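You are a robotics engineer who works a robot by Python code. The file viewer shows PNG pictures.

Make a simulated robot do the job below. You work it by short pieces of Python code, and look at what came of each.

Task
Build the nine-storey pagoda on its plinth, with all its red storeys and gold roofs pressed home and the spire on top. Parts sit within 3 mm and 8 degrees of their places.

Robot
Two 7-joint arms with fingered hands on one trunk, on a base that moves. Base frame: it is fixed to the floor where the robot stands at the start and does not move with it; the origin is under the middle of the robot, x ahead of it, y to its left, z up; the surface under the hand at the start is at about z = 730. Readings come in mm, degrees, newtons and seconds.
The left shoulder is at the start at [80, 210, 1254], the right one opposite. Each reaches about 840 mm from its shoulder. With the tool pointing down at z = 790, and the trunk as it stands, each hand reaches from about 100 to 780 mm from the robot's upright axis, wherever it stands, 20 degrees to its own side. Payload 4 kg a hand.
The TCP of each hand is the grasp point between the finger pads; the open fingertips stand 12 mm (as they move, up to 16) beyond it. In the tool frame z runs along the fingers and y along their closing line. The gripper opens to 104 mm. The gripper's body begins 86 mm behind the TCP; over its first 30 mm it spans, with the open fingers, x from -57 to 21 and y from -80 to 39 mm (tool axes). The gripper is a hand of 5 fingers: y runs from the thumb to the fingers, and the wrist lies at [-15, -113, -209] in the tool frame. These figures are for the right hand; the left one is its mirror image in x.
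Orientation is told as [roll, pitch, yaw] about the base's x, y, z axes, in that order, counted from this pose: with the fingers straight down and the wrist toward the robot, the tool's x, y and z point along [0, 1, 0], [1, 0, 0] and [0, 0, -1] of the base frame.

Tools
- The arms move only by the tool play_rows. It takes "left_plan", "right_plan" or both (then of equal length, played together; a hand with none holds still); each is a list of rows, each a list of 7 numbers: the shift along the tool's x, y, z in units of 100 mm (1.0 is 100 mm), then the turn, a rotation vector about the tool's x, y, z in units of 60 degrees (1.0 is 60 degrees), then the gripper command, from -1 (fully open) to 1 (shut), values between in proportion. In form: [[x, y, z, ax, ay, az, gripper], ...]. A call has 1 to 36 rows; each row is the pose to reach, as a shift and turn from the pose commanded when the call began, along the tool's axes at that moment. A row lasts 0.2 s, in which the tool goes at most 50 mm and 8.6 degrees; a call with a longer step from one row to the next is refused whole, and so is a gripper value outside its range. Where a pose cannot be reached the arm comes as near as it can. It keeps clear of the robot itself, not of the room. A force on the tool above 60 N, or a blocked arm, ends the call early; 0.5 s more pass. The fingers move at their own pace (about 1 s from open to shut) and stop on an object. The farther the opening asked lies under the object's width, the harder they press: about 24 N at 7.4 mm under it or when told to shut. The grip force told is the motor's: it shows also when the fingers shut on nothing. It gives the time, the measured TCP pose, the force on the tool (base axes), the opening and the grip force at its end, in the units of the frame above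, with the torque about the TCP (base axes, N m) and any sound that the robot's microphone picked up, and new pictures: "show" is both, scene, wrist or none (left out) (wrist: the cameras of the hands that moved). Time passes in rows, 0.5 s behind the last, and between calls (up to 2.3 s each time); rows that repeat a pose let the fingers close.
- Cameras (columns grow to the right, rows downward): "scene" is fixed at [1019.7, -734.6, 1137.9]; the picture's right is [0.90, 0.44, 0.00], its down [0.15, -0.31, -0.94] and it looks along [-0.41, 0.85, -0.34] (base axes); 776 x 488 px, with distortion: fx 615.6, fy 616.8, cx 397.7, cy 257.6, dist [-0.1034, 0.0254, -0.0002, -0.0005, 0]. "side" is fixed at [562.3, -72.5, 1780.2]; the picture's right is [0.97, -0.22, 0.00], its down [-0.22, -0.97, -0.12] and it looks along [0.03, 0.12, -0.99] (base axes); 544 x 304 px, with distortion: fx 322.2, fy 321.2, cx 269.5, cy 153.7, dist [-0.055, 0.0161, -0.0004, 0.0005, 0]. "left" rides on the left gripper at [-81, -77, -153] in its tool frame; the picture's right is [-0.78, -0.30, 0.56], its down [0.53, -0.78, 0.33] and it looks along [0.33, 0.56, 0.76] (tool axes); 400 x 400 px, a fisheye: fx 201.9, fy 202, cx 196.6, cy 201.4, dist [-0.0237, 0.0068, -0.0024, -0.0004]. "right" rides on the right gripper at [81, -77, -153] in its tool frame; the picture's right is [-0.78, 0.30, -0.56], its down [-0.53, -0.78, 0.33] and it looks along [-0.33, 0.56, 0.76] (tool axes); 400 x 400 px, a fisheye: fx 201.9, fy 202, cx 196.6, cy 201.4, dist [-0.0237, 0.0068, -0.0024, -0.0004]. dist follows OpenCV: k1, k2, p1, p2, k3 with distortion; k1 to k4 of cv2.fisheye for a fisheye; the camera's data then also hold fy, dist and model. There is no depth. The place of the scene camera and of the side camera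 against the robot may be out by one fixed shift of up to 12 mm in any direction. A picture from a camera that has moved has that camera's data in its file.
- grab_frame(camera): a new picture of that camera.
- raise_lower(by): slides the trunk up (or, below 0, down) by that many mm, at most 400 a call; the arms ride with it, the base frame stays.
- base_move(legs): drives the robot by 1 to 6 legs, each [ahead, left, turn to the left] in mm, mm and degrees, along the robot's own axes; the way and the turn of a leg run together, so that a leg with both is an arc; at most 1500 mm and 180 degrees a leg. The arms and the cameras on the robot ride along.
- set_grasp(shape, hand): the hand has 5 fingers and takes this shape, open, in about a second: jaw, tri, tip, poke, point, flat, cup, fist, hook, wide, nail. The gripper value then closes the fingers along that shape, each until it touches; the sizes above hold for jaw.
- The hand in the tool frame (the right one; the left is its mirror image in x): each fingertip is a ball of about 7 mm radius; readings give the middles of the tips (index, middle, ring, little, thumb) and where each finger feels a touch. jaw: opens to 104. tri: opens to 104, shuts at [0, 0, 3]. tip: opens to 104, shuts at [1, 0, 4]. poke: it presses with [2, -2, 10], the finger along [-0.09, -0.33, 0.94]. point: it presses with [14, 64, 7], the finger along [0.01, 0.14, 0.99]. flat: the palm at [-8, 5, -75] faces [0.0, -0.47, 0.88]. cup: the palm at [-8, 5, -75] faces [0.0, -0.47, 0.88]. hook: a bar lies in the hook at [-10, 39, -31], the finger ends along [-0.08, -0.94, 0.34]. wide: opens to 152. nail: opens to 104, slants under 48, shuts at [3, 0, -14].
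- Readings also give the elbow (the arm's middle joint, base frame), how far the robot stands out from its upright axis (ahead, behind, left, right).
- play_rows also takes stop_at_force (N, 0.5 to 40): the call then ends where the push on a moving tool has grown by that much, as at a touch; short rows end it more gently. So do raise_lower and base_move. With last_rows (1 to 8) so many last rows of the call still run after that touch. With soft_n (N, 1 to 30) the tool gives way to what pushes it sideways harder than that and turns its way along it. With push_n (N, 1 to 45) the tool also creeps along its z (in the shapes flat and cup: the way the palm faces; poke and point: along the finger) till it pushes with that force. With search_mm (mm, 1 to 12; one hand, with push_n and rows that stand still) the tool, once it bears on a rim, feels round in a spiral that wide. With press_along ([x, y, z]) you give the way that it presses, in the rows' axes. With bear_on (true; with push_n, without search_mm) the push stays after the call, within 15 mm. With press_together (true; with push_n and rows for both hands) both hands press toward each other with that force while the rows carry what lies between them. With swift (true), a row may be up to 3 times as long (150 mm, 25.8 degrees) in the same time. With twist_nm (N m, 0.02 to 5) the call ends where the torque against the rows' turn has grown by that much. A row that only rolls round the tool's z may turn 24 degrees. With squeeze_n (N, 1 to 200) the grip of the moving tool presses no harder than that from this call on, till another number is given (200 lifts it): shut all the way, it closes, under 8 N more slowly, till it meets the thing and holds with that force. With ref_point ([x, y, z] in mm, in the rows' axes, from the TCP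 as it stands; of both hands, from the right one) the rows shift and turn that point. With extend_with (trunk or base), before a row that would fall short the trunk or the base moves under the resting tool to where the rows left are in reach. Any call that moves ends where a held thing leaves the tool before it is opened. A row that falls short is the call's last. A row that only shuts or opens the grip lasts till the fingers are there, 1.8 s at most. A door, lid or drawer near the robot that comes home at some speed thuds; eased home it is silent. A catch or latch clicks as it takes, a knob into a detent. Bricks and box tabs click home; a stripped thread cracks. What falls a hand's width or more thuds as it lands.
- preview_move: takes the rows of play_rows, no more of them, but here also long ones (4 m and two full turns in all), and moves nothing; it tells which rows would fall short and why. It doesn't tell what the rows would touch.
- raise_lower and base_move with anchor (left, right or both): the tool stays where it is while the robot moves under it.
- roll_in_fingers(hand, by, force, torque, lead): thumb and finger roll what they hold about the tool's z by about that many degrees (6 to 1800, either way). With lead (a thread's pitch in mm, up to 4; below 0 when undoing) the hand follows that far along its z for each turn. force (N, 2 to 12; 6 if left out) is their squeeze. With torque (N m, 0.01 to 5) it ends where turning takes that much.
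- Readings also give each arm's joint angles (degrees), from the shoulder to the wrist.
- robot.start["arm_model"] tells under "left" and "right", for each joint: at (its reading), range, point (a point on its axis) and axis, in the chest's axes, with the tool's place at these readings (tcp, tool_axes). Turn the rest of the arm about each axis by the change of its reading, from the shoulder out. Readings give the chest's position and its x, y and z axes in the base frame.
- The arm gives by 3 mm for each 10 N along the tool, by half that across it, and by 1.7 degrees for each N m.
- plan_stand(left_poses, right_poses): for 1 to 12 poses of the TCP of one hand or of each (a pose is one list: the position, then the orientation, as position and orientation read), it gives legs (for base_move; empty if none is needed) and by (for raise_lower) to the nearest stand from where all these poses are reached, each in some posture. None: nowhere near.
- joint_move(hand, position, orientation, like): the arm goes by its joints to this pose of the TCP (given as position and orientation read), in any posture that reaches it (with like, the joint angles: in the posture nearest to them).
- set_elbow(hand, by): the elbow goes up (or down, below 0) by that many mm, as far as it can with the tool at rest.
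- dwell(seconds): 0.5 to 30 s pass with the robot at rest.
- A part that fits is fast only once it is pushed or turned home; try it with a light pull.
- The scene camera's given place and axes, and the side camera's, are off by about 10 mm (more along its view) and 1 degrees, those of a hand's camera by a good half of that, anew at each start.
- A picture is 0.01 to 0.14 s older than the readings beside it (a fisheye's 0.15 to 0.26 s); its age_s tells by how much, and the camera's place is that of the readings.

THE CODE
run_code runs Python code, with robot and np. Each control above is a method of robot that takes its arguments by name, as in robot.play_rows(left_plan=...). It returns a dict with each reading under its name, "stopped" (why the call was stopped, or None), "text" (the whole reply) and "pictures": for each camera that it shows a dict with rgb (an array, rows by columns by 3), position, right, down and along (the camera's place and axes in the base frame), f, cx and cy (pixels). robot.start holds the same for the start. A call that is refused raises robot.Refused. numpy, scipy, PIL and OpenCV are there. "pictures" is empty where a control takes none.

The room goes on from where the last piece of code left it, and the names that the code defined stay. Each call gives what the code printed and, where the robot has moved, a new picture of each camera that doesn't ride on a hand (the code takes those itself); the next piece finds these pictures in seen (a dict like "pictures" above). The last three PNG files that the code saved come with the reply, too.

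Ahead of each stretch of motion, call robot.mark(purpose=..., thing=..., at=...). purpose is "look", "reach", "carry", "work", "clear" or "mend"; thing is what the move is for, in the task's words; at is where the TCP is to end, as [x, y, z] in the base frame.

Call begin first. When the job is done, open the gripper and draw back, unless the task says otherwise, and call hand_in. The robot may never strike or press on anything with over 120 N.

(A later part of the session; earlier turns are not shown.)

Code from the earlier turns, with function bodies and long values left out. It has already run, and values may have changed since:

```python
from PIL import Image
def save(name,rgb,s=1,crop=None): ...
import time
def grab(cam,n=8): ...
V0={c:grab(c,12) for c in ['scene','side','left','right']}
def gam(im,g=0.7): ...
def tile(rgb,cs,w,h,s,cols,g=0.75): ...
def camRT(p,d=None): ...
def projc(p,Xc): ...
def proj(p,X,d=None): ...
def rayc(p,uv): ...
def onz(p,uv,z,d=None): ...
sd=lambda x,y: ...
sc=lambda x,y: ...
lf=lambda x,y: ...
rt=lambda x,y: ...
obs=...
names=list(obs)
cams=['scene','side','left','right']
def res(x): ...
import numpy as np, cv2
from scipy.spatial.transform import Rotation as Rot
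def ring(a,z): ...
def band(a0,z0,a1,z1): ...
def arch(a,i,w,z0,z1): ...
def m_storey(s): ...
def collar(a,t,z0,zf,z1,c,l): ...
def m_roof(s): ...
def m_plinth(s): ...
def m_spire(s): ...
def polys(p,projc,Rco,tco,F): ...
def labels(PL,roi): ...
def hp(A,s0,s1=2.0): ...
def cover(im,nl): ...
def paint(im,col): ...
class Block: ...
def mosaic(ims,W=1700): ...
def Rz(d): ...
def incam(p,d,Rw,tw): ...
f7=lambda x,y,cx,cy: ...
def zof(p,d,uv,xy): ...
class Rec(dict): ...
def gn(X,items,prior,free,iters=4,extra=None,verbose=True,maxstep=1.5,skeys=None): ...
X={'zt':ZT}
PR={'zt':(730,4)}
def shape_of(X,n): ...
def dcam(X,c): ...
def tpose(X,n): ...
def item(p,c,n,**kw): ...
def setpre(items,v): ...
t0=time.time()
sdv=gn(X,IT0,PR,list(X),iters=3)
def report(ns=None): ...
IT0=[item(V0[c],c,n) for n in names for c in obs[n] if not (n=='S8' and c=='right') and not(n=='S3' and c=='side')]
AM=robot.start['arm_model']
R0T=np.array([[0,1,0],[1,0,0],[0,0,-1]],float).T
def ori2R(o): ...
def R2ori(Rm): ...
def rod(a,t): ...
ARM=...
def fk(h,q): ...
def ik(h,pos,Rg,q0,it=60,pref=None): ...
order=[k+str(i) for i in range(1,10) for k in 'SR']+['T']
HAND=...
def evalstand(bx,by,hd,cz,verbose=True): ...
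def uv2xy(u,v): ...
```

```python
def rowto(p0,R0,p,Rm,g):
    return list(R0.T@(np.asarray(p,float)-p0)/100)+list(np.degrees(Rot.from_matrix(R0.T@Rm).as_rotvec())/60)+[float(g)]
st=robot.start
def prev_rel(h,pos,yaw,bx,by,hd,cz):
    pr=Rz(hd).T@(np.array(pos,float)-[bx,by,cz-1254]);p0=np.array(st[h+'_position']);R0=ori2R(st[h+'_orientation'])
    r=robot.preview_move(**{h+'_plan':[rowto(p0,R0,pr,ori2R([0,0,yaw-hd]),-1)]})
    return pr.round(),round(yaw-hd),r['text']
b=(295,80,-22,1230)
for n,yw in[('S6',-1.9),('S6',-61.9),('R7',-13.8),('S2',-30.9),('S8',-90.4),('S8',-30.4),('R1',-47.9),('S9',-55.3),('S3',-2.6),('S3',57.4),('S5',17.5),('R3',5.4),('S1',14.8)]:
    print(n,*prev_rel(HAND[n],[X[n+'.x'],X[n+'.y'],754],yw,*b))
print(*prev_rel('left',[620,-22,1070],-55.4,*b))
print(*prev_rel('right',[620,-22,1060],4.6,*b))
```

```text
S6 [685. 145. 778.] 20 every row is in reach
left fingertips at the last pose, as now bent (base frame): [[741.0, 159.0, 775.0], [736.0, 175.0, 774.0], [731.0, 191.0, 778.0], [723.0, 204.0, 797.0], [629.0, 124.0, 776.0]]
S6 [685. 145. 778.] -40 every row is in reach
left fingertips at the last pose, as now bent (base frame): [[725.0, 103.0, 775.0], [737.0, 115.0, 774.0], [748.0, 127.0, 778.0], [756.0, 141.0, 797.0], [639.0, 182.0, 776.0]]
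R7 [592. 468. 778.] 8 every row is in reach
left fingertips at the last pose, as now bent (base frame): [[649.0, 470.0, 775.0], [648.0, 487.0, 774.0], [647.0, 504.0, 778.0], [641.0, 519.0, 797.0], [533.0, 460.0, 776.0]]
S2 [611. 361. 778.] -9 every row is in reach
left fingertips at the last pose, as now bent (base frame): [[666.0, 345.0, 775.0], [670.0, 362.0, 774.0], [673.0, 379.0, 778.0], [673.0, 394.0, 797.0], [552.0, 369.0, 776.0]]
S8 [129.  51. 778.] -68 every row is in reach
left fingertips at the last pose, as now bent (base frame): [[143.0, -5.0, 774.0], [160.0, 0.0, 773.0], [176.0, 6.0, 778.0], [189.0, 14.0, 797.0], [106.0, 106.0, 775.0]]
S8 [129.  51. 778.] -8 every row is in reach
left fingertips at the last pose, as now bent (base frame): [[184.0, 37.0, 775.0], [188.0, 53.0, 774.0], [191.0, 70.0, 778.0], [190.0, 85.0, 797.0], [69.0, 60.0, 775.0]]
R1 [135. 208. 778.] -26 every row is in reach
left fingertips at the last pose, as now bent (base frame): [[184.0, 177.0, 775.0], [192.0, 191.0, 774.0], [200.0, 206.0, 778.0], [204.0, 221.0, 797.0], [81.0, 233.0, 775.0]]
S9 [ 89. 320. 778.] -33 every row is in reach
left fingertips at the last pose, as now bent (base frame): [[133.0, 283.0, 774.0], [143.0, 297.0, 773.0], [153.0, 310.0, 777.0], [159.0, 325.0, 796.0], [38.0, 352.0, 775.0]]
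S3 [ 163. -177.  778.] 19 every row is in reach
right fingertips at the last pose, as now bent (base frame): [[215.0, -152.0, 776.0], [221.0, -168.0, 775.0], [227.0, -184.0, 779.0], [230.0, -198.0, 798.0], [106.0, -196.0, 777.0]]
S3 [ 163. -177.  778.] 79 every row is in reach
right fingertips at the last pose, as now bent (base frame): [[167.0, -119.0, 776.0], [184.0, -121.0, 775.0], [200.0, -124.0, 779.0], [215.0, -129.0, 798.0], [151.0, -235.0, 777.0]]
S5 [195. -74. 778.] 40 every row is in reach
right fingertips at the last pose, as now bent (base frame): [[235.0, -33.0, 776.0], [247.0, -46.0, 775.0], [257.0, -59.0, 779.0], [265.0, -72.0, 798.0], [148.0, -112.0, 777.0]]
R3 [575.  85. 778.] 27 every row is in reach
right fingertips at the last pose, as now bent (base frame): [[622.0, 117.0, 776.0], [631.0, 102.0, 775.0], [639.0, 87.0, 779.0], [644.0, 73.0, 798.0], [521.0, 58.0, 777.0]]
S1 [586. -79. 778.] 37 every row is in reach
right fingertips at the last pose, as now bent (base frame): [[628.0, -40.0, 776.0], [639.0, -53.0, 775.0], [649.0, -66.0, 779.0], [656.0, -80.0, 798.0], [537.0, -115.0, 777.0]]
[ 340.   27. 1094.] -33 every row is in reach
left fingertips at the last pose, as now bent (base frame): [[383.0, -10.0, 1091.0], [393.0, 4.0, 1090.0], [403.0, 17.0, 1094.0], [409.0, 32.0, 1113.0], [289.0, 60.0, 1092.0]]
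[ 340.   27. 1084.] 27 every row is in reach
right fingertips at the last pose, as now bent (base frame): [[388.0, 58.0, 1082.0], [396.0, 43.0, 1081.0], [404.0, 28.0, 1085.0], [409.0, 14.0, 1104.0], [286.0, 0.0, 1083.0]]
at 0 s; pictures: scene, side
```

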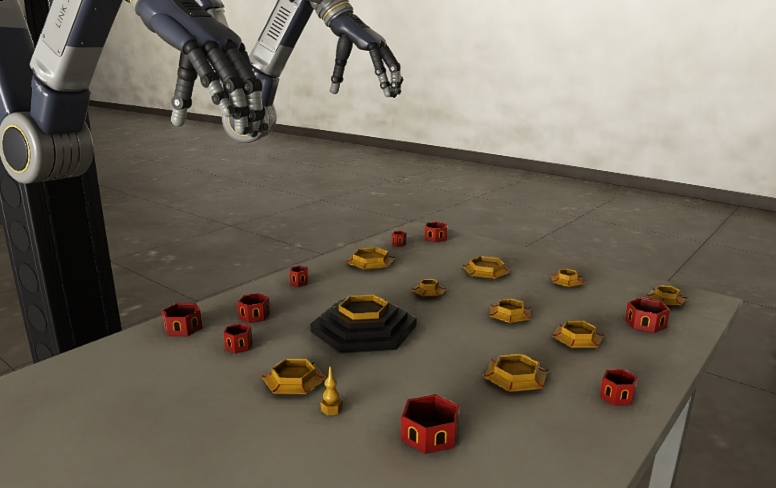

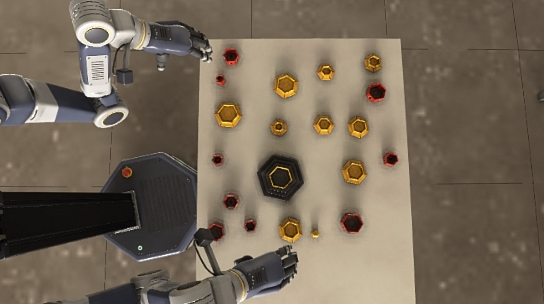

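```python
def ps(n,yw): return [X[n+'.x'],X[n+'.y'],754,0,0,yw]
r=robot.plan_stand(left_poses=[ps('S6',-1.9),ps('R7',-13.8),ps('S2',-30.9),ps('S8',-90.4),ps('R1',-47.9),ps('S9',-55.3),[620,-22,1070,0,0,-55.4]],right_poses=[ps('S3',-2.6),ps('S5',17.5),ps('R3',5.4),ps('S1',14.8),[620,-22,1060,0,0,4.6]])
print(r['text'])
for b in[(295,80,-22,1254),(280,85,-22,1254)]:
  for n,yw in[('S6',-1.9),('S6',-61.9),('R7',-13.8),('S2',-30.9)]:
    a,y,t=prev_rel(HAND[n],[X[n+'.x'],X[n+'.y'],754],yw,*b);print(n,a,y,t.split('\n')[0])
```

```text
legs: [[375.0, 150.0, 0.0], [0.0, 0.0, -30.0]]
by: -100.0
S6 [685. 145. 754.] 20 every row is in reach
S6 [685. 145. 754.] -40 left hand would fall short: row 1 (row 1: joint 4 at its end (1 is at the shoulder); short by 3.0 mm and 0.0 degrees; the last pose is in reach with the trunk moved by -150.0 mm; with extend_with the robot looks for a place from which the rows are in reach)
R7 [592. 468. 754.] 8 every row is in reach
S2 [611. 361. 754.] -9 every row is in reach
S6 [701. 146. 754.] 20 every row is in reach
S6 [701. 146. 754.] -40 left hand would fall short: row 1 (row 1: joint 4 at its end (1 is at the shoulder); short by 17.0 mm and 2.0 degrees; the last pose is in reach with the trunk moved by -50.0 mm; with extend_with the robot looks for a place from which the rows are in reach)
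R7 [608. 469. 754.] 8 every row is in reach
S2 [627. 362. 754.] -9 every row is in reach
at 0 s; pictures: scene, side
```

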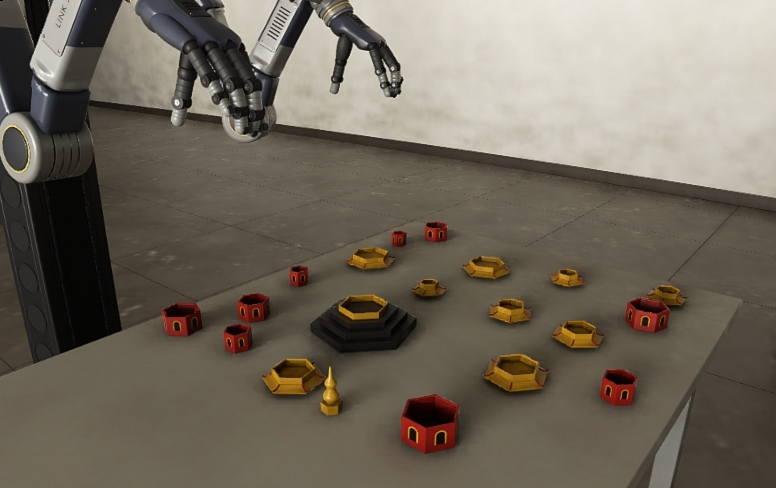

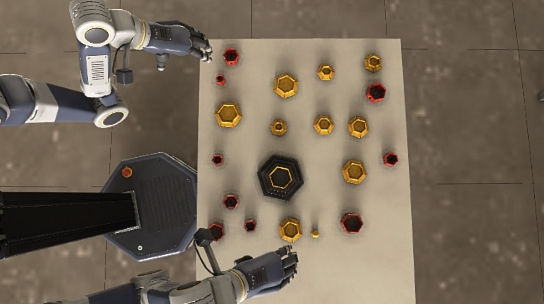

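```python
robot.mark(purpose='reach',thing='largest red storey',at=[808,-213,756])
r=robot.base_move(legs=[[284,145,-22]]);print(r['text'])
r=robot.set_grasp(shape='tri',hand='right');print(r['text'])
ST=r
```

```text
time: 2.7
left_position: [829.1, 191.2, 1040.4]
left_orientation: [0.0, 0.2, -22.4]
left_wrist_force: [-0.3, -0.5, -0.2]
left_torque: [-0.03, -0.01, 0.02]
left_grip_width: 103.7
left_gripper_force: 0.0
left_shape: jaw
left_fingertips: [[-5.5, 57.3, 3.3], [11.4, 59.5, 4.0], [28.5, 59.9, 0.2], [42.7, 57.2, -18.9], [0.1, -59.6, 2.5]]
left_joint angles: [19.2, 28.9, 3.2, 120.9, 12.9, -114.5, -13.3]
left_elbow: [593.7, 242.6, 981.7]
right_position: [725.3, -296.1, 1047.7]
right_orientation: [0.0, 0.3, -22.3]
right_wrist_force: [-0.3, -0.8, 0.1]
right_torque: [0.0, -0.03, 0.02]
right_grip_width: 103.6
right_gripper_force: 0.1
right_shape: jaw
right_fingertips: [[6.7, 58.1, 2.8], [-10.8, 59.3, 5.0], [-27.9, 58.6, 0.5], [-43.0, 57.8, -19.2], [-0.4, -59.2, 2.0]]
right_joint angles: [5.9, 38.5, -6.8, 105.2, 3.9, -106.4, 3.2]
right_elbow: [456.2, -218.8, 1006.0]
trunk travel left (down, up): [-629.0, 211.0]
robot x, y, heading: [312.0, 89.4, -22.5]
stands out: [606.0, 270.0, 355.0, 281.0]
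chest position: [316.1, 88.1, 1252.6]
chest axes: [[0.9242, -0.382, -0.0032], [0.382, 0.9242, -0.0003], [0.003, -0.001, 1.0]]
time: 3.6
left_position: [830.4, 191.0, 1040.3]
left_orientation: [0.0, 0.1, -22.4]
left_wrist_force: [-0.2, 0.7, 0.1]
left_torque: [0.04, 0.02, 0.05]
left_grip_width: 103.7
left_gripper_force: 0.1
left_shape: jaw
left_fingertips: [[-5.5, 57.3, 3.3], [11.4, 59.5, 4.0], [28.5, 59.9, 0.2], [42.7, 57.2, -18.9], [0.1, -59.6, 2.5]]
left_joint angles: [19.2, 28.9, 3.2, 120.9, 12.9, -114.5, -13.3]
left_elbow: [597.2, 239.5, 982.5]
right_position: [725.2, -296.3, 1049.1]
right_orientation: [0.0, 0.1, -22.6]
right_wrist_force: [-0.2, 0.1, -0.3]
right_torque: [-0.01, -0.02, 0.0]
right_grip_width: 102.1
right_gripper_force: 0.0
right_shape: tri
right_fingertips: [[9.1, 57.9, 3.2], [-10.0, 58.7, 4.3], [-25.3, -8.2, -49.6], [-37.4, -9.1, -56.1], [0.0, -59.9, 1.7]]
right_joint angles: [5.9, 38.5, -6.8, 105.3, 3.8, -106.4, 3.2]
right_elbow: [456.2, -218.8, 1006.0]
trunk travel left (down, up): [-629.0, 211.0]
robot x, y, heading: [312.1, 89.3, -22.5]
stands out: [604.0, 270.0, 355.0, 281.0]
chest position: [314.4, 87.3, 1252.8]
chest axes: [[0.9242, -0.3819, -0.0023], [0.3819, 0.9242, -0.0002], [0.0023, -0.0007, 1.0]]
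at 4 s; pictures: scene, side
```

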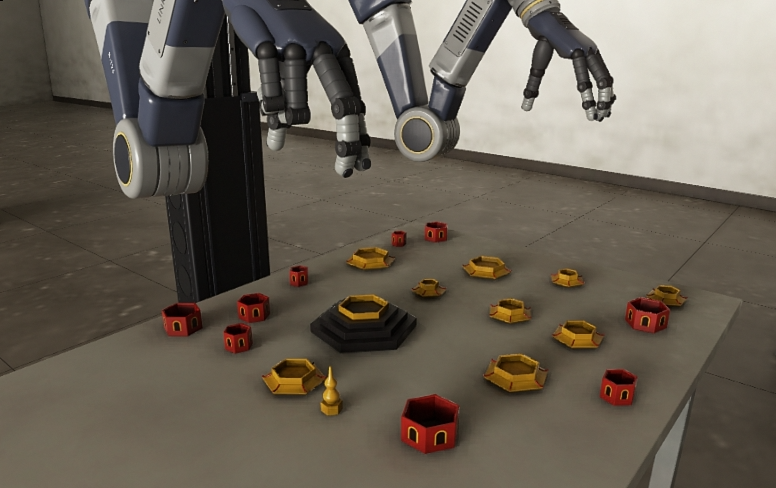

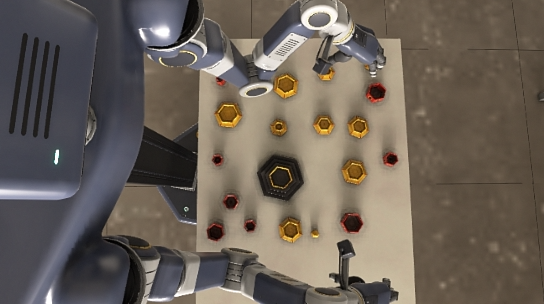

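```python
V1={c:grab(c,3) for c in['left','right']}
def showh(*ps,s=2.2,name='h.png'):
    Image.fromarray(np.hstack([cv2.resize(gam(p['rgb'],.7),None,fx=s,fy=s,interpolation=cv2.INTER_CUBIC) for p in ps])).save(name)
showh(V1['left'],V1['right'],s=2)
def mount(p,r,h):
    Rt=ori2R(r[h+'_orientation']);Rm,t=camRT(p);return Rt.T@(t-r[h+'_position']),Rm@Rt
for h in['left','right']:
    print(h,*mount(V0[h],robot.start,h));print(*mount(V1[h],ST,h))
```

```text
left [ -80.5   -76.76 -150.17] [[-0.78 -0.3   0.56]
 [ 0.53 -0.78  0.33]
 [ 0.33  0.56  0.76]]
[ -81.34  -78.47 -149.46] [[-0.78 -0.3   0.56]
 [ 0.54 -0.78  0.33]
 [ 0.33  0.56  0.76]]
right [  80.6  -76.4 -155.1] [[-0.78  0.3  -0.56]
 [-0.54 -0.78  0.33]
 [-0.33  0.56  0.76]]
[  81.93  -75.64 -152.17] [[-0.77  0.3  -0.56]
 [-0.54 -0.78  0.33]
 [-0.33  0.56  0.76]]
at 4 s; pictures: h.png
```

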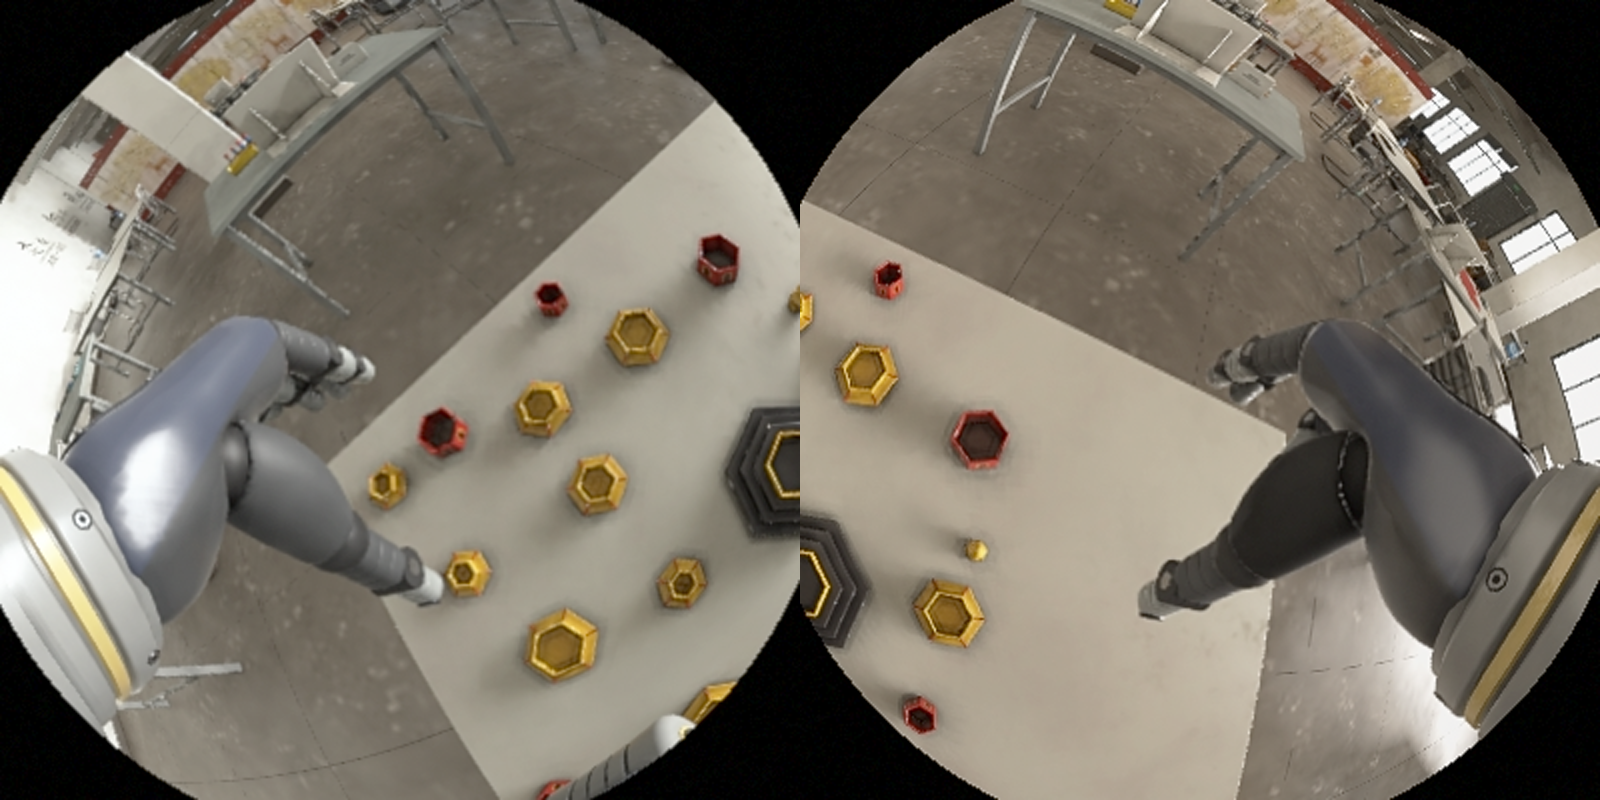

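```python
src3=r'''
MIR=np.diag([-1.,1,1])
_Rs=[mount(V0['right'],robot.start,'right')[1],mount(V1['right'],ST,'right')[1]]+[MIR@mount(v['left'],s_,'left')[1]@MIR for v,s_ in[(V0,robot.start),(V1,ST)]]
_Rm=Rot.from_matrix(_Rs).mean().as_matrix()
MNT={'right':(np.array([81.,-77,-153]),_Rm),'left':(np.array([-81.,-77,-153]),MIR@_Rm@MIR)}
VIEW={}
def rv(d): return Rot.from_rotvec(np.radians(d)).as_matrix()
def tcp_read(r,h,p=None):
    Rt=ori2R(r[h+'_orientation']);t=np.array(r[h+'_position'],float)
    if p is not None:
        Rm,tc=camRT(p);R2=Rm.T@MNT[h][1];Rt=Rot.from_matrix([Rt,R2]).mean().as_matrix();t=0.65*t+0.35*(tc-Rt@MNT[h][0])
    return t,Rt
def tool_of(X,v):
    t,Rt=VIEW[v]['tcp'];d=[X[f'{v}.{j}'] for j in range(6)];return t+Rt@d[:3],Rt@rv(d[3:])
def tool_in_cam(X,h):
    d=dcam(X,h);tm,Rm=MNT[h];t=tm+Rm.T@d[:3];Rm=rv(d[3:]).T@Rm;return Rm,-Rm@t
def world_in_cam(X,v):
    t,Rt=tool_of(X,v);Rc,tc=tool_in_cam(X,VIEW[v]['h']);return Rc@Rt.T,tc-Rc@Rt.T@t
def handmask(h,p,tips):
    m=np.zeros((400,400),np.uint8);cv2.circle(m,(197,201),222,1,-1);m[:2]=0;m[-2:]=0;m[:,:2]=0;m[:,-2:]=0
    mx=(lambda q:np.array(q,float)) if h=='right' else (lambda q:np.array(q,float)*[-1,1]+[397,0])
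    cv2.fillPoly(m,[np.round(mx([(258,157),(290,158),(330,185),(372,226),(400,226),(400,380),(335,372),(310,350),(312,325),(280,290),(270,268),(225,280),(212,258),(236,222),(240,200),(246,180)])).astype(np.int32)],0)
    Rc,tc=tool_in_cam(X,h);tp=np.array(tips,float);uv=projc(p,tp@Rc.T+tc)
    def cap(a,b,ra,rb):
        for s_ in np.linspace(0,1,14): cv2.circle(m,tuple(np.round(a+(b-a)*s_).astype(int).tolist()),int(round(ra+(rb-ra)*s_)),0,-1)
    cap(uv[4],mx((250,245)),10,27)
    for i in(0,1):
        j=projc(p,(tp[i]+[0,12 if tp[i,1]<45 else 6,-25])@Rc.T+tc)[0];cap(uv[i],j,10,14);cap(j,mx((262,175)),14,18)
    return m
def add_view(v,h,p,r):
    VIEW[v]=dict(h=h,p=p,tcp=tcp_read(r,h,p),mask=handmask(h,p,r[h+'_fingertips']),r=r)
    for j in range(6): X[f'{v}.{j}']=0.;PR[f'{v}.{j}']=(0,0.7 if j<3 else 0.12)
def vitem(v,n,posef=None,**kw):
    posef=posef or (lambda X:tpose(X,n))
    def f(X):
        Rc,tc=world_in_cam(X,v);Rw,tw=posef(X);return Rc@Rw,Rc@tw+tc,shape_of(X,n)
    return dict(dict(p=VIEW[v]['p'],c=v,n=n,kind=n[0],f=f,mask=VIEW[v]['mask']),**kw)
def visible(I,frac=0.7):
    Rc,tc,s_=I['f'](X);Y=np.vstack([ring(s_['a']+s_.get('de',0),3),ring(s_['a'],22),ring(s_['a']/2,10)])@Rc.T+tc
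    if Y[:,2].min()<20: return False
    uv=np.round(projc(I['p'],Y)).astype(int);H,W=I['p']['rgb'].shape[:2]
    ok=(uv[:,0]>=0)&(uv[:,0]<W)&(uv[:,1]>=0)&(uv[:,1]<H)
    if I.get('mask') is not None: ok&=I['mask'][np.clip(uv[:,1],0,H-1),np.clip(uv[:,0],0,W-1)]>0
    return ok.mean()>=frac
def freeze(items):
    for I in items: I['frozen']=True
def vk(v): return [f'{v}.{j}' for j in range(6)]
'''
exec(src3)
add_view('l0','left',V0['left'],robot.start);add_view('r0','right',V0['right'],robot.start)
add_view('l1','left',V1['left'],ST);add_view('r1','right',V1['right'],ST)
# tidy the shape model: eave thickness, window widths
X['R:ze']=4.8;X['R:fa']=1.3;PR['R:fa']=(1.3,0.05);X['R:up']=2.5;X['S1.w']=1.3
ITF=[item(V0[c],c,n) for n in names for c in('scene','side') if c in obs[n] and not(n=='S3' and c=='side')]
ITV=[I for v in VIEW for I in[vitem(v,n) for n in names] if visible(I,.85)]
print(len(ITF),len(ITV))
for v in VIEW:
    its=[I for I in ITV if I['c']==v]
    setpre(its,1.2);gn(X,its,{k:(0,3 if k[-1] in'012' else .4) for k in vk(v)},vk(v),iters=4,verbose=False);print(v,np.array([X[k] for k in vk(v)]))
setpre(ITV,0.3);setpre(ITF,0.3);t0=time.time();sdv=gn(X,ITF+ITV,PR,list(X),iters=3)
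setpre(ITV,0);setpre(ITF,0);sdv=gn(X,ITF+ITV,PR,list(X),iters=3);print(time.time()-t0)
report()
for v in VIEW: print(v,np.array([X[k] for k in vk(v)]))
Image.fromarray(mosaic([I['b'].show() for I in ITV if I['c'][1]=='1'],1900)).save('b.png')
```

```text
38 50
l0 [-0.38  0.59  1.18 -0.07 -0.04  0.  ]
r0 [-1.14 -1.    0.9  -0.34  0.06  0.05]
l1 [-0.96 -1.66  0.16 -0.25  0.   -0.08]
r1 [-0.67  0.99 -1.71  0.06 -0.14  0.04]
it 0 cost 54683 max step right.0 1.16
it 1 cost 54105 max step side.0 0.66
it 2 cost 53911 max step side.1 0.77
it 0 cost 48311 max step side.0 0.35
it 1 cost 48170 max step S8.y -0.33
it 2 cost 48236 max step side.1 0.80
89.54306411743164
P x 620.48(1.76) y -22.80(1.54) yaw 4.71(0.21) a 31.76(0.12)
S1 x 809.42(1.56) y -213.13(1.72) yaw 14.81(0.23) a 29.15(0.06) h 1.67(0.67) w 1.50(0.66) w0 -0.35(0.70) w1 1.08(0.69)
S2 x 997.10(2.11) y 185.12(2.02) yaw 29.07(0.30) a 27.01(0.08) h 0.89(0.68) w 0.99(0.66) w0 -0.15(0.74) w1 0.80(0.70)
S3 x 380.83(1.62) y -145.68(1.54) yaw 57.52(0.36) a 25.10(0.11) h 0.33(0.70) w 0.68(0.66) w0 0.01(0.77) w1 0.68(0.71)
S4 x 549.47(2.59) y 414.85(1.56) yaw 20.01(0.68) a 23.09(0.22) h -0.27(0.74) w -0.04(0.69) w0 0.43(0.90) w1 0.72(0.82)
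S5 x 448.69(1.71) y -63.10(1.51) yaw 17.80(0.43) a 20.95(0.11) h 0.58(0.70) w 0.06(0.66) w0 0.13(0.79) w1 -0.02(0.72)
S6 x 985.44(1.74) y -42.96(2.00) yaw 58.06(0.45) a 19.17(0.09) h -0.15(0.68) w -0.38(0.66) w0 -0.34(0.71) w1 -0.86(0.69)
S7 x 491.84(1.62) y -151.41(1.51) yaw 25.32(0.51) a 17.00(0.10) h -0.72(0.70) w -1.02(0.67) w0 0.06(0.76) w1 -0.47(0.74)
S8 x 434.02(1.94) y 78.56(1.54) yaw 29.74(0.96) a 15.11(0.19) h -1.20(0.73) w -0.95(0.71) w0 0.42(0.94) w1 -1.03(0.80)
S9 x 497.33(2.44) y 342.96(1.56) yaw 4.93(1.42) a 12.93(0.22) h -2.27(0.82) w -0.73(0.87) w0 0.22(1.32) w1 -1.21(1.26)
R1 x 498.37(2.18) y 221.17(1.51) yaw 12.02(0.31) a 29.58(0.14)
R2 x 708.11(2.29) y 277.58(1.62) yaw 39.37(0.28) a 27.63(0.13)
R3 x 860.57(1.72) y -56.49(1.79) yaw 5.59(0.24) a 25.51(0.09)
R4 x 614.81(1.57) y -191.64(1.53) yaw 56.48(0.24) a 23.62(0.09)
R5 x 911.67(1.94) y 85.22(1.87) yaw 56.98(0.33) a 21.54(0.11)
R6 x 800.57(1.99) y 117.52(1.71) yaw 16.89(0.39) a 19.43(0.14)
R7 x 1019.89(2.33) y 291.93(2.06) yaw 46.73(0.57) a 17.72(0.15)
R8 x 852.12(2.33) y 293.79(1.79) yaw 18.26(0.56) a 15.74(0.15)
R9 x 652.67(2.03) y 142.03(1.56) yaw 1.57(0.56) a 13.76(0.14)
T x 687.24(1.56) y -220.73(1.60) yaw 12.35(1.34) a 10.62(0.15)
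S h 29.41 t 3.44 w 3.45 wf 1.52 w0 8.97 w1 18.30
R de 11.95 ze 4.29 fa 1.35 zc 12.13 zt 21.39 sag 1.05 up 3.73 t 2.51 zf 12.48
P a0 67.89 z0 13.53 a1 55.43 z1 23.34 a2 43.49 z2 32.03 zt 41.67 t 2.33
T h 11.68 z1 19.80 r1 8.36 z2 35.66 r2 5.35 z3 57.08 r3 1.63
zt 732.1161222221926 2.222802166144498
scene [ 4.95 -7.36 -2.45 -0.46 -0.26 -0.51] [2.13 2.22 1.75 0.02 0.14 0.05]
side [  6.05 -10.45  -6.07   0.08   0.28  -0.37] [2.34 2.3  2.24 0.09 0.09 0.15]
left [ 1.89  0.46 -1.4  -0.12  0.61  0.24] [1.85 1.91 2.28 0.13 0.11 0.14]
right [ 1.11  1.67  5.54  0.18 -0.11  0.12] [1.8  1.67 2.12 0.12 0.12 0.14]
l0 [-0.08  0.26  0.38  0.03 -0.02 -0.01]
r0 [ 0.1   0.    0.32  0.01 -0.01  0.  ]
l1 [ 0.02 -0.31 -0.36  0.01 -0.    0.04]
r1 [-0.21  0.03 -0.22 -0.02  0.03 -0.01]
at 4 s; pictures: b.png
```

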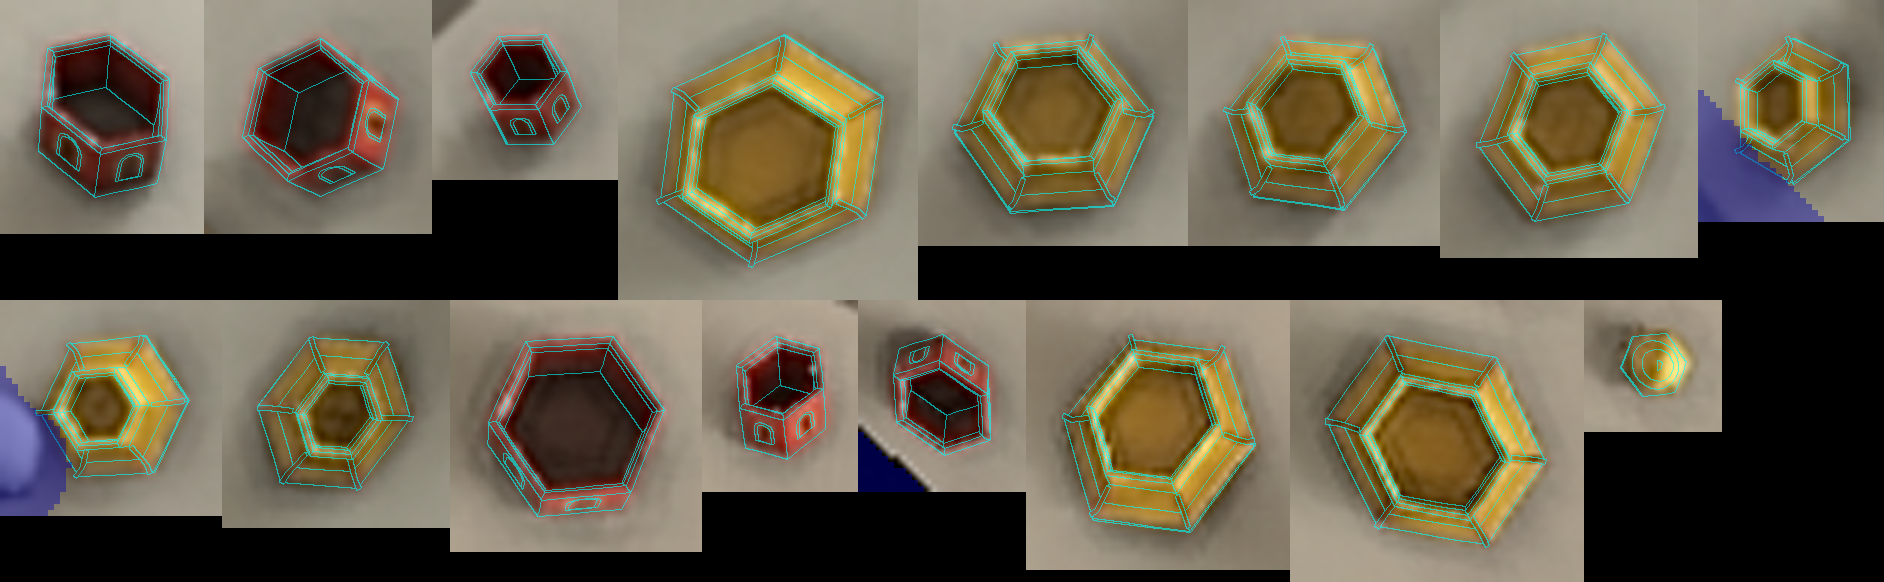

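```python
def circ(im,uv,r,z,off,col=(0,255,0)):
    cv2.circle(im,tuple(np.round(((uv-off+.5)*z-.5)*16).astype(int).tolist()),int(r*z*16),col,1,cv2.LINE_AA,4)
def tipview(p,Xc,roi,z=6,rad=7.):
    im=cv2.resize(gam(p['rgb'],.6)[roi[1]:roi[3],roi[0]:roi[2]],None,fx=z,fy=z,interpolation=cv2.INTER_CUBIC)
    for x in Xc:
        u=np.cross(x,[0,1,0.01]);u/=np.linalg.norm(u);v=np.cross(x,u);v/=np.linalg.norm(v);an=np.linspace(0,2*np.pi,40)[:,None]
        uv=projc(p,x+rad*(np.cos(an)*u+np.sin(an)*v))
        cv2.polylines(im,[np.round(((uv-roi[:2]+.5)*z-.5)*16).astype(np.int32)],True,(0,255,0),1,cv2.LINE_AA,4)
    return im
S1p=grab('scene',3);ims=[]
for v,roi in[('r1',(255,110,385,190)),('l1',(510,70,630,135))]:
    h=VIEW[v]['h'];t,Rt=tool_of(X,v);W=np.array(ST[h+'_fingertips'])@Rt.T+t;Rm,tc=camRT(S1p,dcam(X,'scene'))
    ims.append(tipview(S1p,(W-tc)@Rm.T,roi))
for v,rois in[('r1',[(190,160,250,215),(155,270,215,320)]),('l1',[(150,160,210,215),(180,270,240,320)])]:
    h=VIEW[v]['h'];Rc,tc=tool_in_cam(X,h)
    for roi in rois: ims.append(tipview(VIEW[v]['p'],np.array(ST[h+'_fingertips'])@Rc.T+tc,roi,7))
Image.fromarray(mosaic(ims,1700)).save('a.png')
```

```text
at 4 s; pictures: a.png
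```

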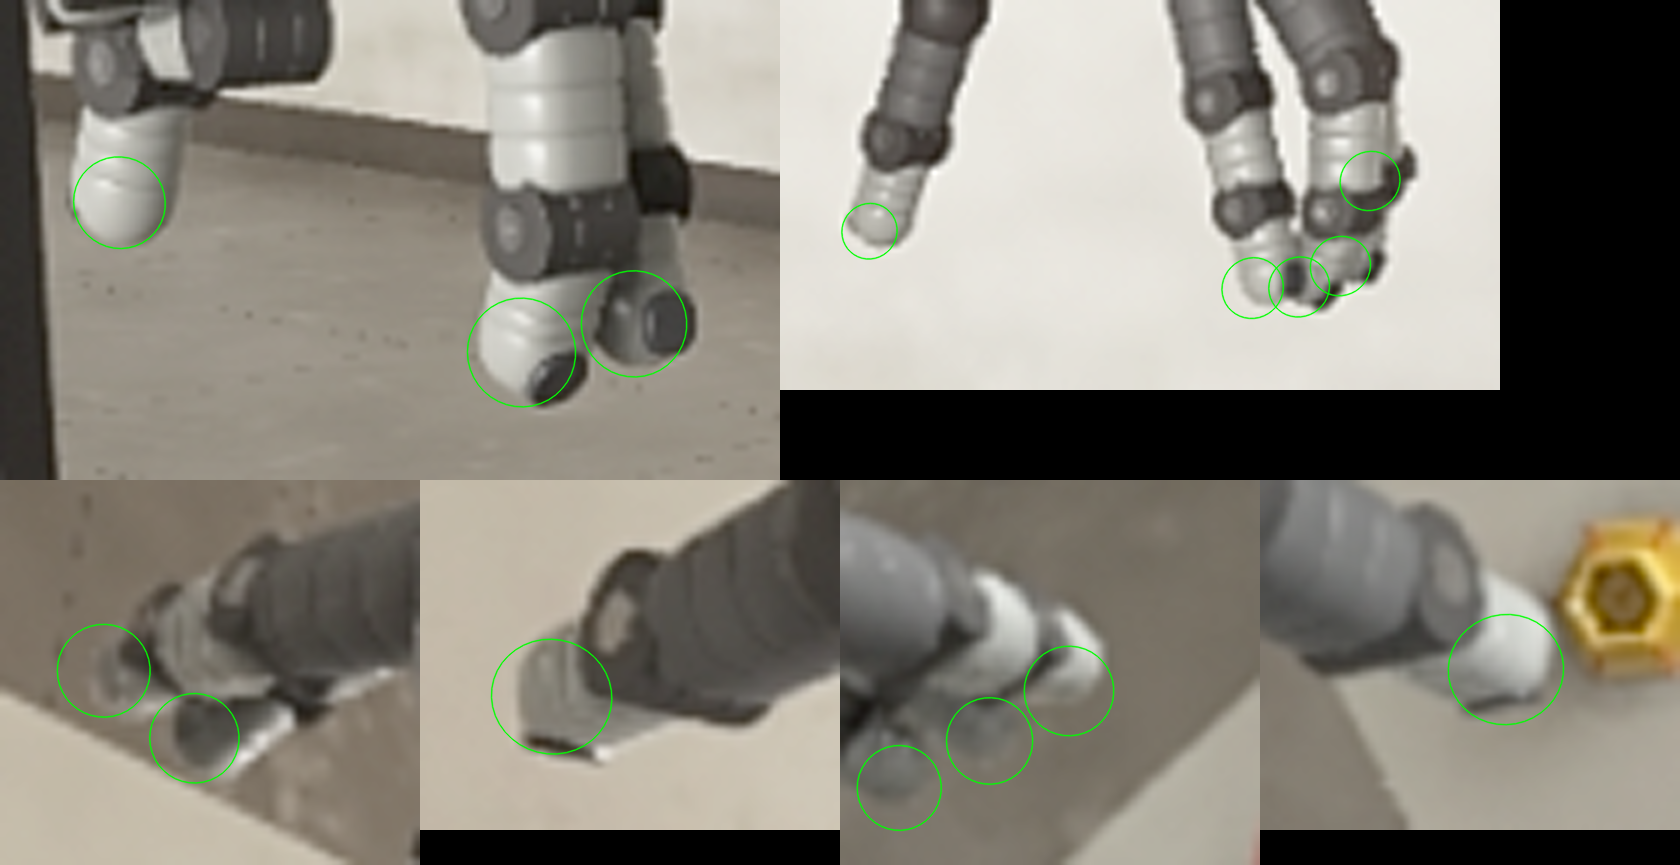

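```python
TIPOBS=[]
def tip_pred(X,cam,v,tip):
    h=VIEW[v]['h']
    if cam==h:
        Rc,tc=tool_in_cam(X,h);return projc(VIEW[v]['p'],Rc@tip+tc)[0]
    t,Rt=tool_of(X,v);return proj(V0[cam],Rt@tip+t,dcam(X,cam))[0]
def add_tip(cam,v,i,dz,z,sd_):
    tip=np.array(VIEW[v]['r'][VIEW[v]['h']+'_fingertips'][i]);TIPOBS.append((cam,v,tip,tip_pred(X,cam,v,tip)+np.array(dz)/z,sd_))
for a in[('scene','r1',4,(0,-3),6,.8),('scene','r1',1,(6,2),6,.8),('scene','r1',0,(10,-3),6,.8),('scene','l1',4,(9,-13),6,.8),('scene','l1',0,(16,-11),6,.8),('scene','l1',1,(10,-3),6,1),
 ('right','r1',0,(28,-5),7,1.2),('right','r1',1,(18,-5),7,1),('right','r1',4,(19,4),7,1),('left','l1',0,(-5,-34),7,1),('left','l1',1,(-4,-26),7,1.3),('left','l1',4,(-6,-12),7,1)]: add_tip(*a)
def extra(X): return np.concatenate([(tip_pred(X,c,v,tip)-uv)/s_ for c,v,tip,uv,s_ in TIPOBS])
freeze(ITF);freeze(ITV);PR['zt']=(730,2)
sdv=gn(X,ITF+ITV,PR,list(X),iters=3,extra=extra)
report(['P','S1','R1','S2']);print(extra(X).reshape(-1,2).T)
for v in VIEW: print(v,np.array([X[k] for k in vk(v)]))
```

```text
it 0 cost 0 max step left.1 3.29
it 1 cost 0 max step l0.1 -0.01
it 2 cost 0 max step scene.2 0.00
P x 618.31(0.51) y -21.06(0.57) yaw 4.81(0.17) a 31.76(0.12)
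S1 x 807.56(0.56) y -211.05(0.61) yaw 14.89(0.19) a 29.15(0.06) h 1.69(0.67) w 1.50(0.66) w0 -0.33(0.70) w1 1.09(0.69)
R1 x 495.78(0.67) y 222.67(0.63) yaw 12.12(0.28) a 29.58(0.14)
S2 x 994.55(0.63) y 187.52(0.76) yaw 29.17(0.27) a 27.01(0.08) h 0.91(0.68) w 0.99(0.66) w0 -0.13(0.74) w1 0.81(0.70)
S h 29.40 t 3.44 w 3.45 wf 1.52 w0 8.96 w1 18.30
R de 11.95 ze 4.29 fa 1.35 zc 12.13 zt 21.40 sag 1.05 up 3.73 t 2.51 zf 12.47
P a0 67.89 z0 13.54 a1 55.43 z1 23.34 a2 43.49 z2 32.03 zt 41.67 t 2.33
T h 11.69 z1 19.82 r1 8.36 z2 35.67 r2 5.35 z3 57.09 r3 1.63
zt 730.4686380700908 0.5052470140220253
scene [ 5.09 -6.76  0.58 -0.46 -0.35 -0.55] [1.21 0.55 0.61 0.02 0.08 0.03]
side [  3.75 -11.3   -4.29   0.08   0.26  -0.47] [1.72 1.84 0.63 0.09 0.09 0.09]
left [ 2.87  3.74 -0.89 -0.2   0.61  0.17] [0.6  0.65 0.6  0.11 0.1  0.1 ]
right [-1.05  2.62  5.12  0.17 -0.18  0.03] [0.61 0.57 0.64 0.1  0.11 0.1 ]
[[ 0.27 -0.61 -1.29 -0.17 -1.27  0.01 -1.43 -0.41 -0.   -0.17 -0.24 -0.26]
 [-0.36 -1.15 -0.12  1.24  0.83 -0.65 -0.12 -0.12 -1.75  1.54  0.38 -1.55]]
l0 [ 0.07  0.33  0.03 -0.01 -0.01 -0.01]
r0 [ 0.2  -0.07  0.6  -0.04  0.   -0.01]
l1 [-0.09 -0.32 -0.83  0.04 -0.02  0.04]
r1 [-0.36  0.22  0.29  0.04  0.02 -0.04]
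at 4 s; pictures: none, as the robot has not moved
```

```python
src4=r'''
from scipy.interpolate import BSpline
def gw(w): return float(np.clip(1-2*w/104,-1,1))
def curve(P,n=400):
    P=np.array(P,float);k=min(3,len(P)-1);t=np.r_[[0]*k,np.linspace(0,1,len(P)-k+1),[1]*k]
    return BSpline(t,P,k)(np.linspace(0,1,n))
def sm(x): x=np.clip(x,0,1);return x*x*(3-2*x)
def traj(h,pts,Rg,g=None,turn=(0,1),grip=(0,.7),vmax=44,slow0=0,slow1=0,N=None):
    """poses along a rounded path from the commanded pose; turn, grip: the stretch of the way (fractions) in which they change"""
    p0,R0=CMD[h];C=curve([p0]+list(pts));d=np.r_[0,np.cumsum(np.linalg.norm(np.diff(C,axis=0),axis=1))];L=d[-1]
    s=d/L if L>1e-6 else np.linspace(0,1,len(d))
    w=Rot.from_matrix(R0.T@Rg).as_rotvec();lin=np.clip((s-turn[0])/(turn[1]-turn[0]),0,1);fr=0.5*lin+0.5*sm(lin)
    v=np.minimum(vmax,np.minimum(12+d*(0.9 if not slow0 else slow0),7+(L-d)*(0.8 if not slow1 else slow1)))
    m=np.r_[0,np.cumsum(np.maximum(np.diff(d)/v[1:],np.diff(fr)*np.degrees(np.linalg.norm(w))/7.8))]
    n=max(1,int(np.ceil(m[-1]))) if N is None else N
    g0=GR[h];g=g0 if g is None else g;out=[]
    for mm in np.linspace(0,m[-1],n+1)[1:]:
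        I=lambda y:np.interp(mm,m,y)
        gf=np.clip((I(s)-grip[0])/(grip[1]-grip[0]),0,1)
        out.append((np.array([I(C[:,j]) for j in range(3)]),R0@Rot.from_rotvec(w*I(fr)).as_matrix(),g0+(g-g0)*gf))
    return out
def brief(r,h):
    print(h,'t',r['time'],'stop',r['stopped'],'pos',r[h+'_position'],'ori',r[h+'_orientation'],'F',r[h+'_wrist_force'],'T',r[h+'_torque'],'w',r[h+'_grip_width'],'gf',r[h+'_gripper_force'])
    tp=r[h+'_fingertips'];print('  tips',tp[0],tp[1],tp[4],'elbow',r[h+'_elbow'],'q',r[h+'_joint angles'],'chest',r['chest position'][2])
    known=('time','left_position','left_orientation','left_wrist_force','left_torque','left_grip','left_shape','left_fingertips','left_joint','left_elbow','trunk travel','robot x','stands out','chest')
    known=known+tuple(k.replace('left','right') for k in known)
    for l in r['text'].split('\n'):
        if not l.startswith(known): print('  |',l)
def blend(h,r,k):
    p,Rm=CMD[h];t,Rt=tcp_read(r,h,r['pictures'].get(h))
    e=t-p;er=Rot.from_matrix(Rt@Rm.T).as_rotvec()
    CMD[h]=(p+k*e,Rot.from_rotvec(k*er).as_matrix()@Rm);return e,np.degrees(er)
def play(T,free=True,quiet=False,**kw):
    global ST
    plans={h+'_plan':[rowto(*CMD[h],p,Rm,g) for p,Rm,g in t] for h,t in T.items()}
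    r=robot.play_rows(**plans,**kw);ST=r;LOG.append(r)
    for h,t in T.items():
        CMD[h]=(t[-1][0].copy(),t[-1][1].copy());GR[h]=t[-1][2]
        if r['stopped'] or 'push_n' in kw:
            blend(h,r,1.0);NOBS[h]=1
        elif free:
            NOBS[h]+=1;e=blend(h,r,max(1/NOBS[h],.2))
            if not quiet: print('  read-cmd',*e)
        if not quiet: brief(r,h)
    return r
def preview(T):
    r=robot.preview_move(**{h+'_plan':[rowto(*CMD[h],p,Rm,g) for p,Rm,g in t] for h,t in T.items()})
    return '\n'.join(l for l in r['text'].split('\n') if 'fingertips at' not in l)
def Y(yaw): return ori2R([0,0,yaw])
def hold(h,n=1,g=None): return [(CMD[h][0].copy(),CMD[h][1].copy(),GR[h] if g is None else g)]*n
'''
exec(src4)
LOG=[];GR={'left':-1.,'right':-1.};NOBS={'left':3,'right':3}
CMD={'right':(np.array([725.2,-296.1,1048.4]),Y(-22.45)),'left':(np.array([829.7,191.0,1040.4]),Y(-22.4))}
g=np.array([X['S1.x'],X['S1.y'],X['zt']+26])
T=traj('right',[g+[-5,-5,150],g+[0,0,32]],Y(X['S1.yaw']),gw(80),turn=(0,.85));print(len(T),preview({'right':T}))
robot.mark(purpose='reach',thing='largest red storey',at=g.round(1).tolist())
r=play({'right':T});p=grab('right',3);add_view('r2','right',p,r);showh(p)
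```

```text
9 every row is in reach
  read-cmd [-2.56 -1.45 -1.17] [ 0.22 -0.05  0.01]
right t 6.5 stop None pos [805.0, -212.5, 787.3] ori [0.2, -0.1, 14.9] F [0.1, -0.6, -0.8] T [0.01, -0.02, -0.02] w 79.7 gf 0.0
  tips [8.7, 47.0, 4.6] [-7.7, 46.8, 4.3] [0.2, -48.9, 3.7] elbow [407.4, -189.2, 974.2] q [2.2, 25.5, -12.1, 65.8, 25.0, -58.8, -34.0] chest 1252.8
  | right joints allow a turn about the tool's z of: [130.0, -70.0]
at 7 s; pictures: scene, side, h.png
```

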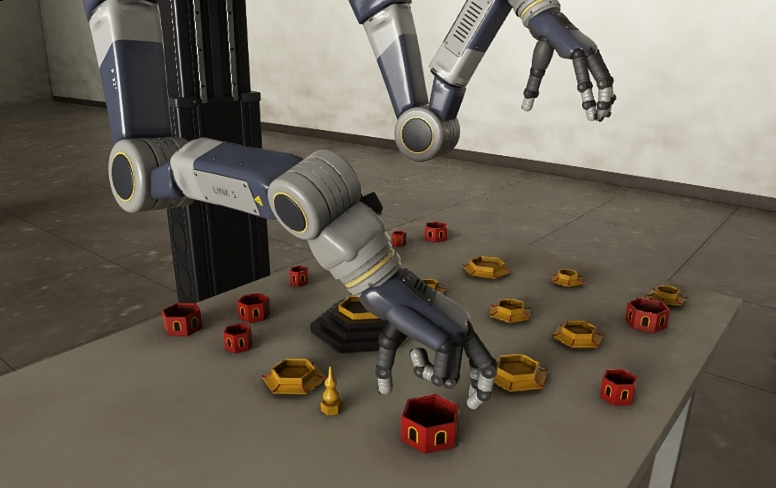

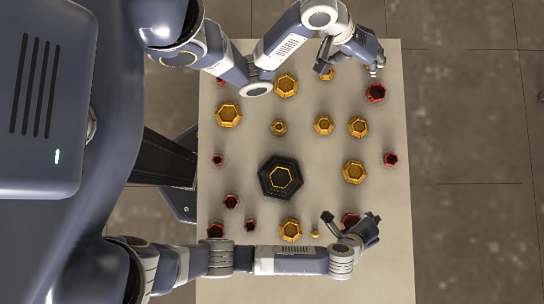

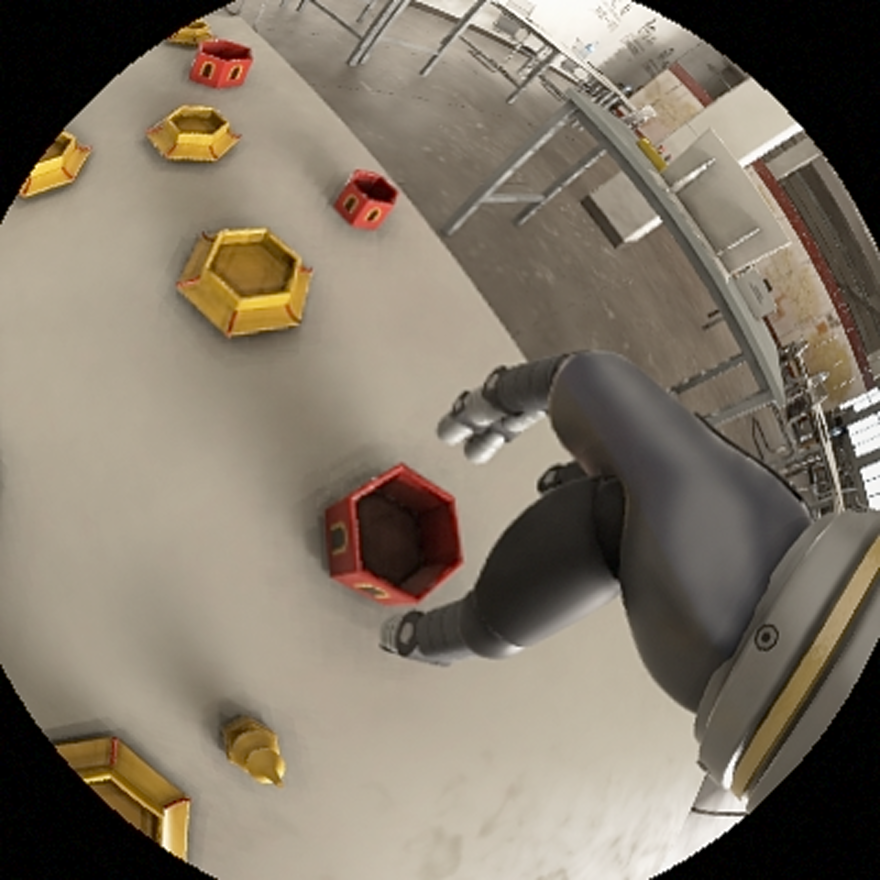

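```python
ONTABLE=set(names)
def locate(v,frac=.8,ns=None,show=None,keep=True):
    its=[I for I in[vitem(v,n) for n in (ns or ONTABLE)] if visible(I,frac)]
    setpre(its,1.2);gn(X,its,{k:(0,2 if k[-1] in'012' else .4) for k in vk(v)},vk(v),iters=3,verbose=False)
    setpre(its,0.);gn(X,its,{k:(0,2 if k[-1] in'012' else .4) for k in vk(v)},vk(v),iters=2,verbose=False)
    t,Rt=tool_of(X,v);print(v,[I['n'] for I in its],'delta',np.array([X[k] for k in vk(v)]),'tcp',t,R2ori(Rt))
    if keep: freeze(its);ITV.extend(its)
    if show: Image.fromarray(mosaic([I['b'].show() for I in its],1700)).save(show)
    return its
its=locate('r2',show='b.png')
Sp=grab('scene',3);v='r2';h='right'
t,Rt=tool_of(X,v);W=np.array(ST[h+'_fingertips'])[[0,1,4]]@Rt.T+t;Rm,tc=camRT(Sp,dcam(X,'scene'))
Rc,tcc=tool_in_cam(X,h)
Image.fromarray(mosaic([tipview(Sp,(W-tc)@Rm.T,(365,360,510,420),7),tipview(p,np.array(ST[h+'_fingertips'])[[0,1,4]]@Rc.T+tcc,(160,170,260,315),6)])).save('a.png')
print(CMD['right'][0],R2ori(CMD['right'][1]))
```

```text
r2 ['S1', 'R5', 'S6', 'R7', 'T', 'S2', 'R3'] delta [0.74 1.1  0.39 0.25 0.01 0.14] tcp [ 806.49 -211.13  787.47] [ 0.18  0.16 14.79]
[ 806.92 -211.41  788.18] [ 0.05 -0.02 14.89]
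at 7 s; pictures: b.png, a.png
```

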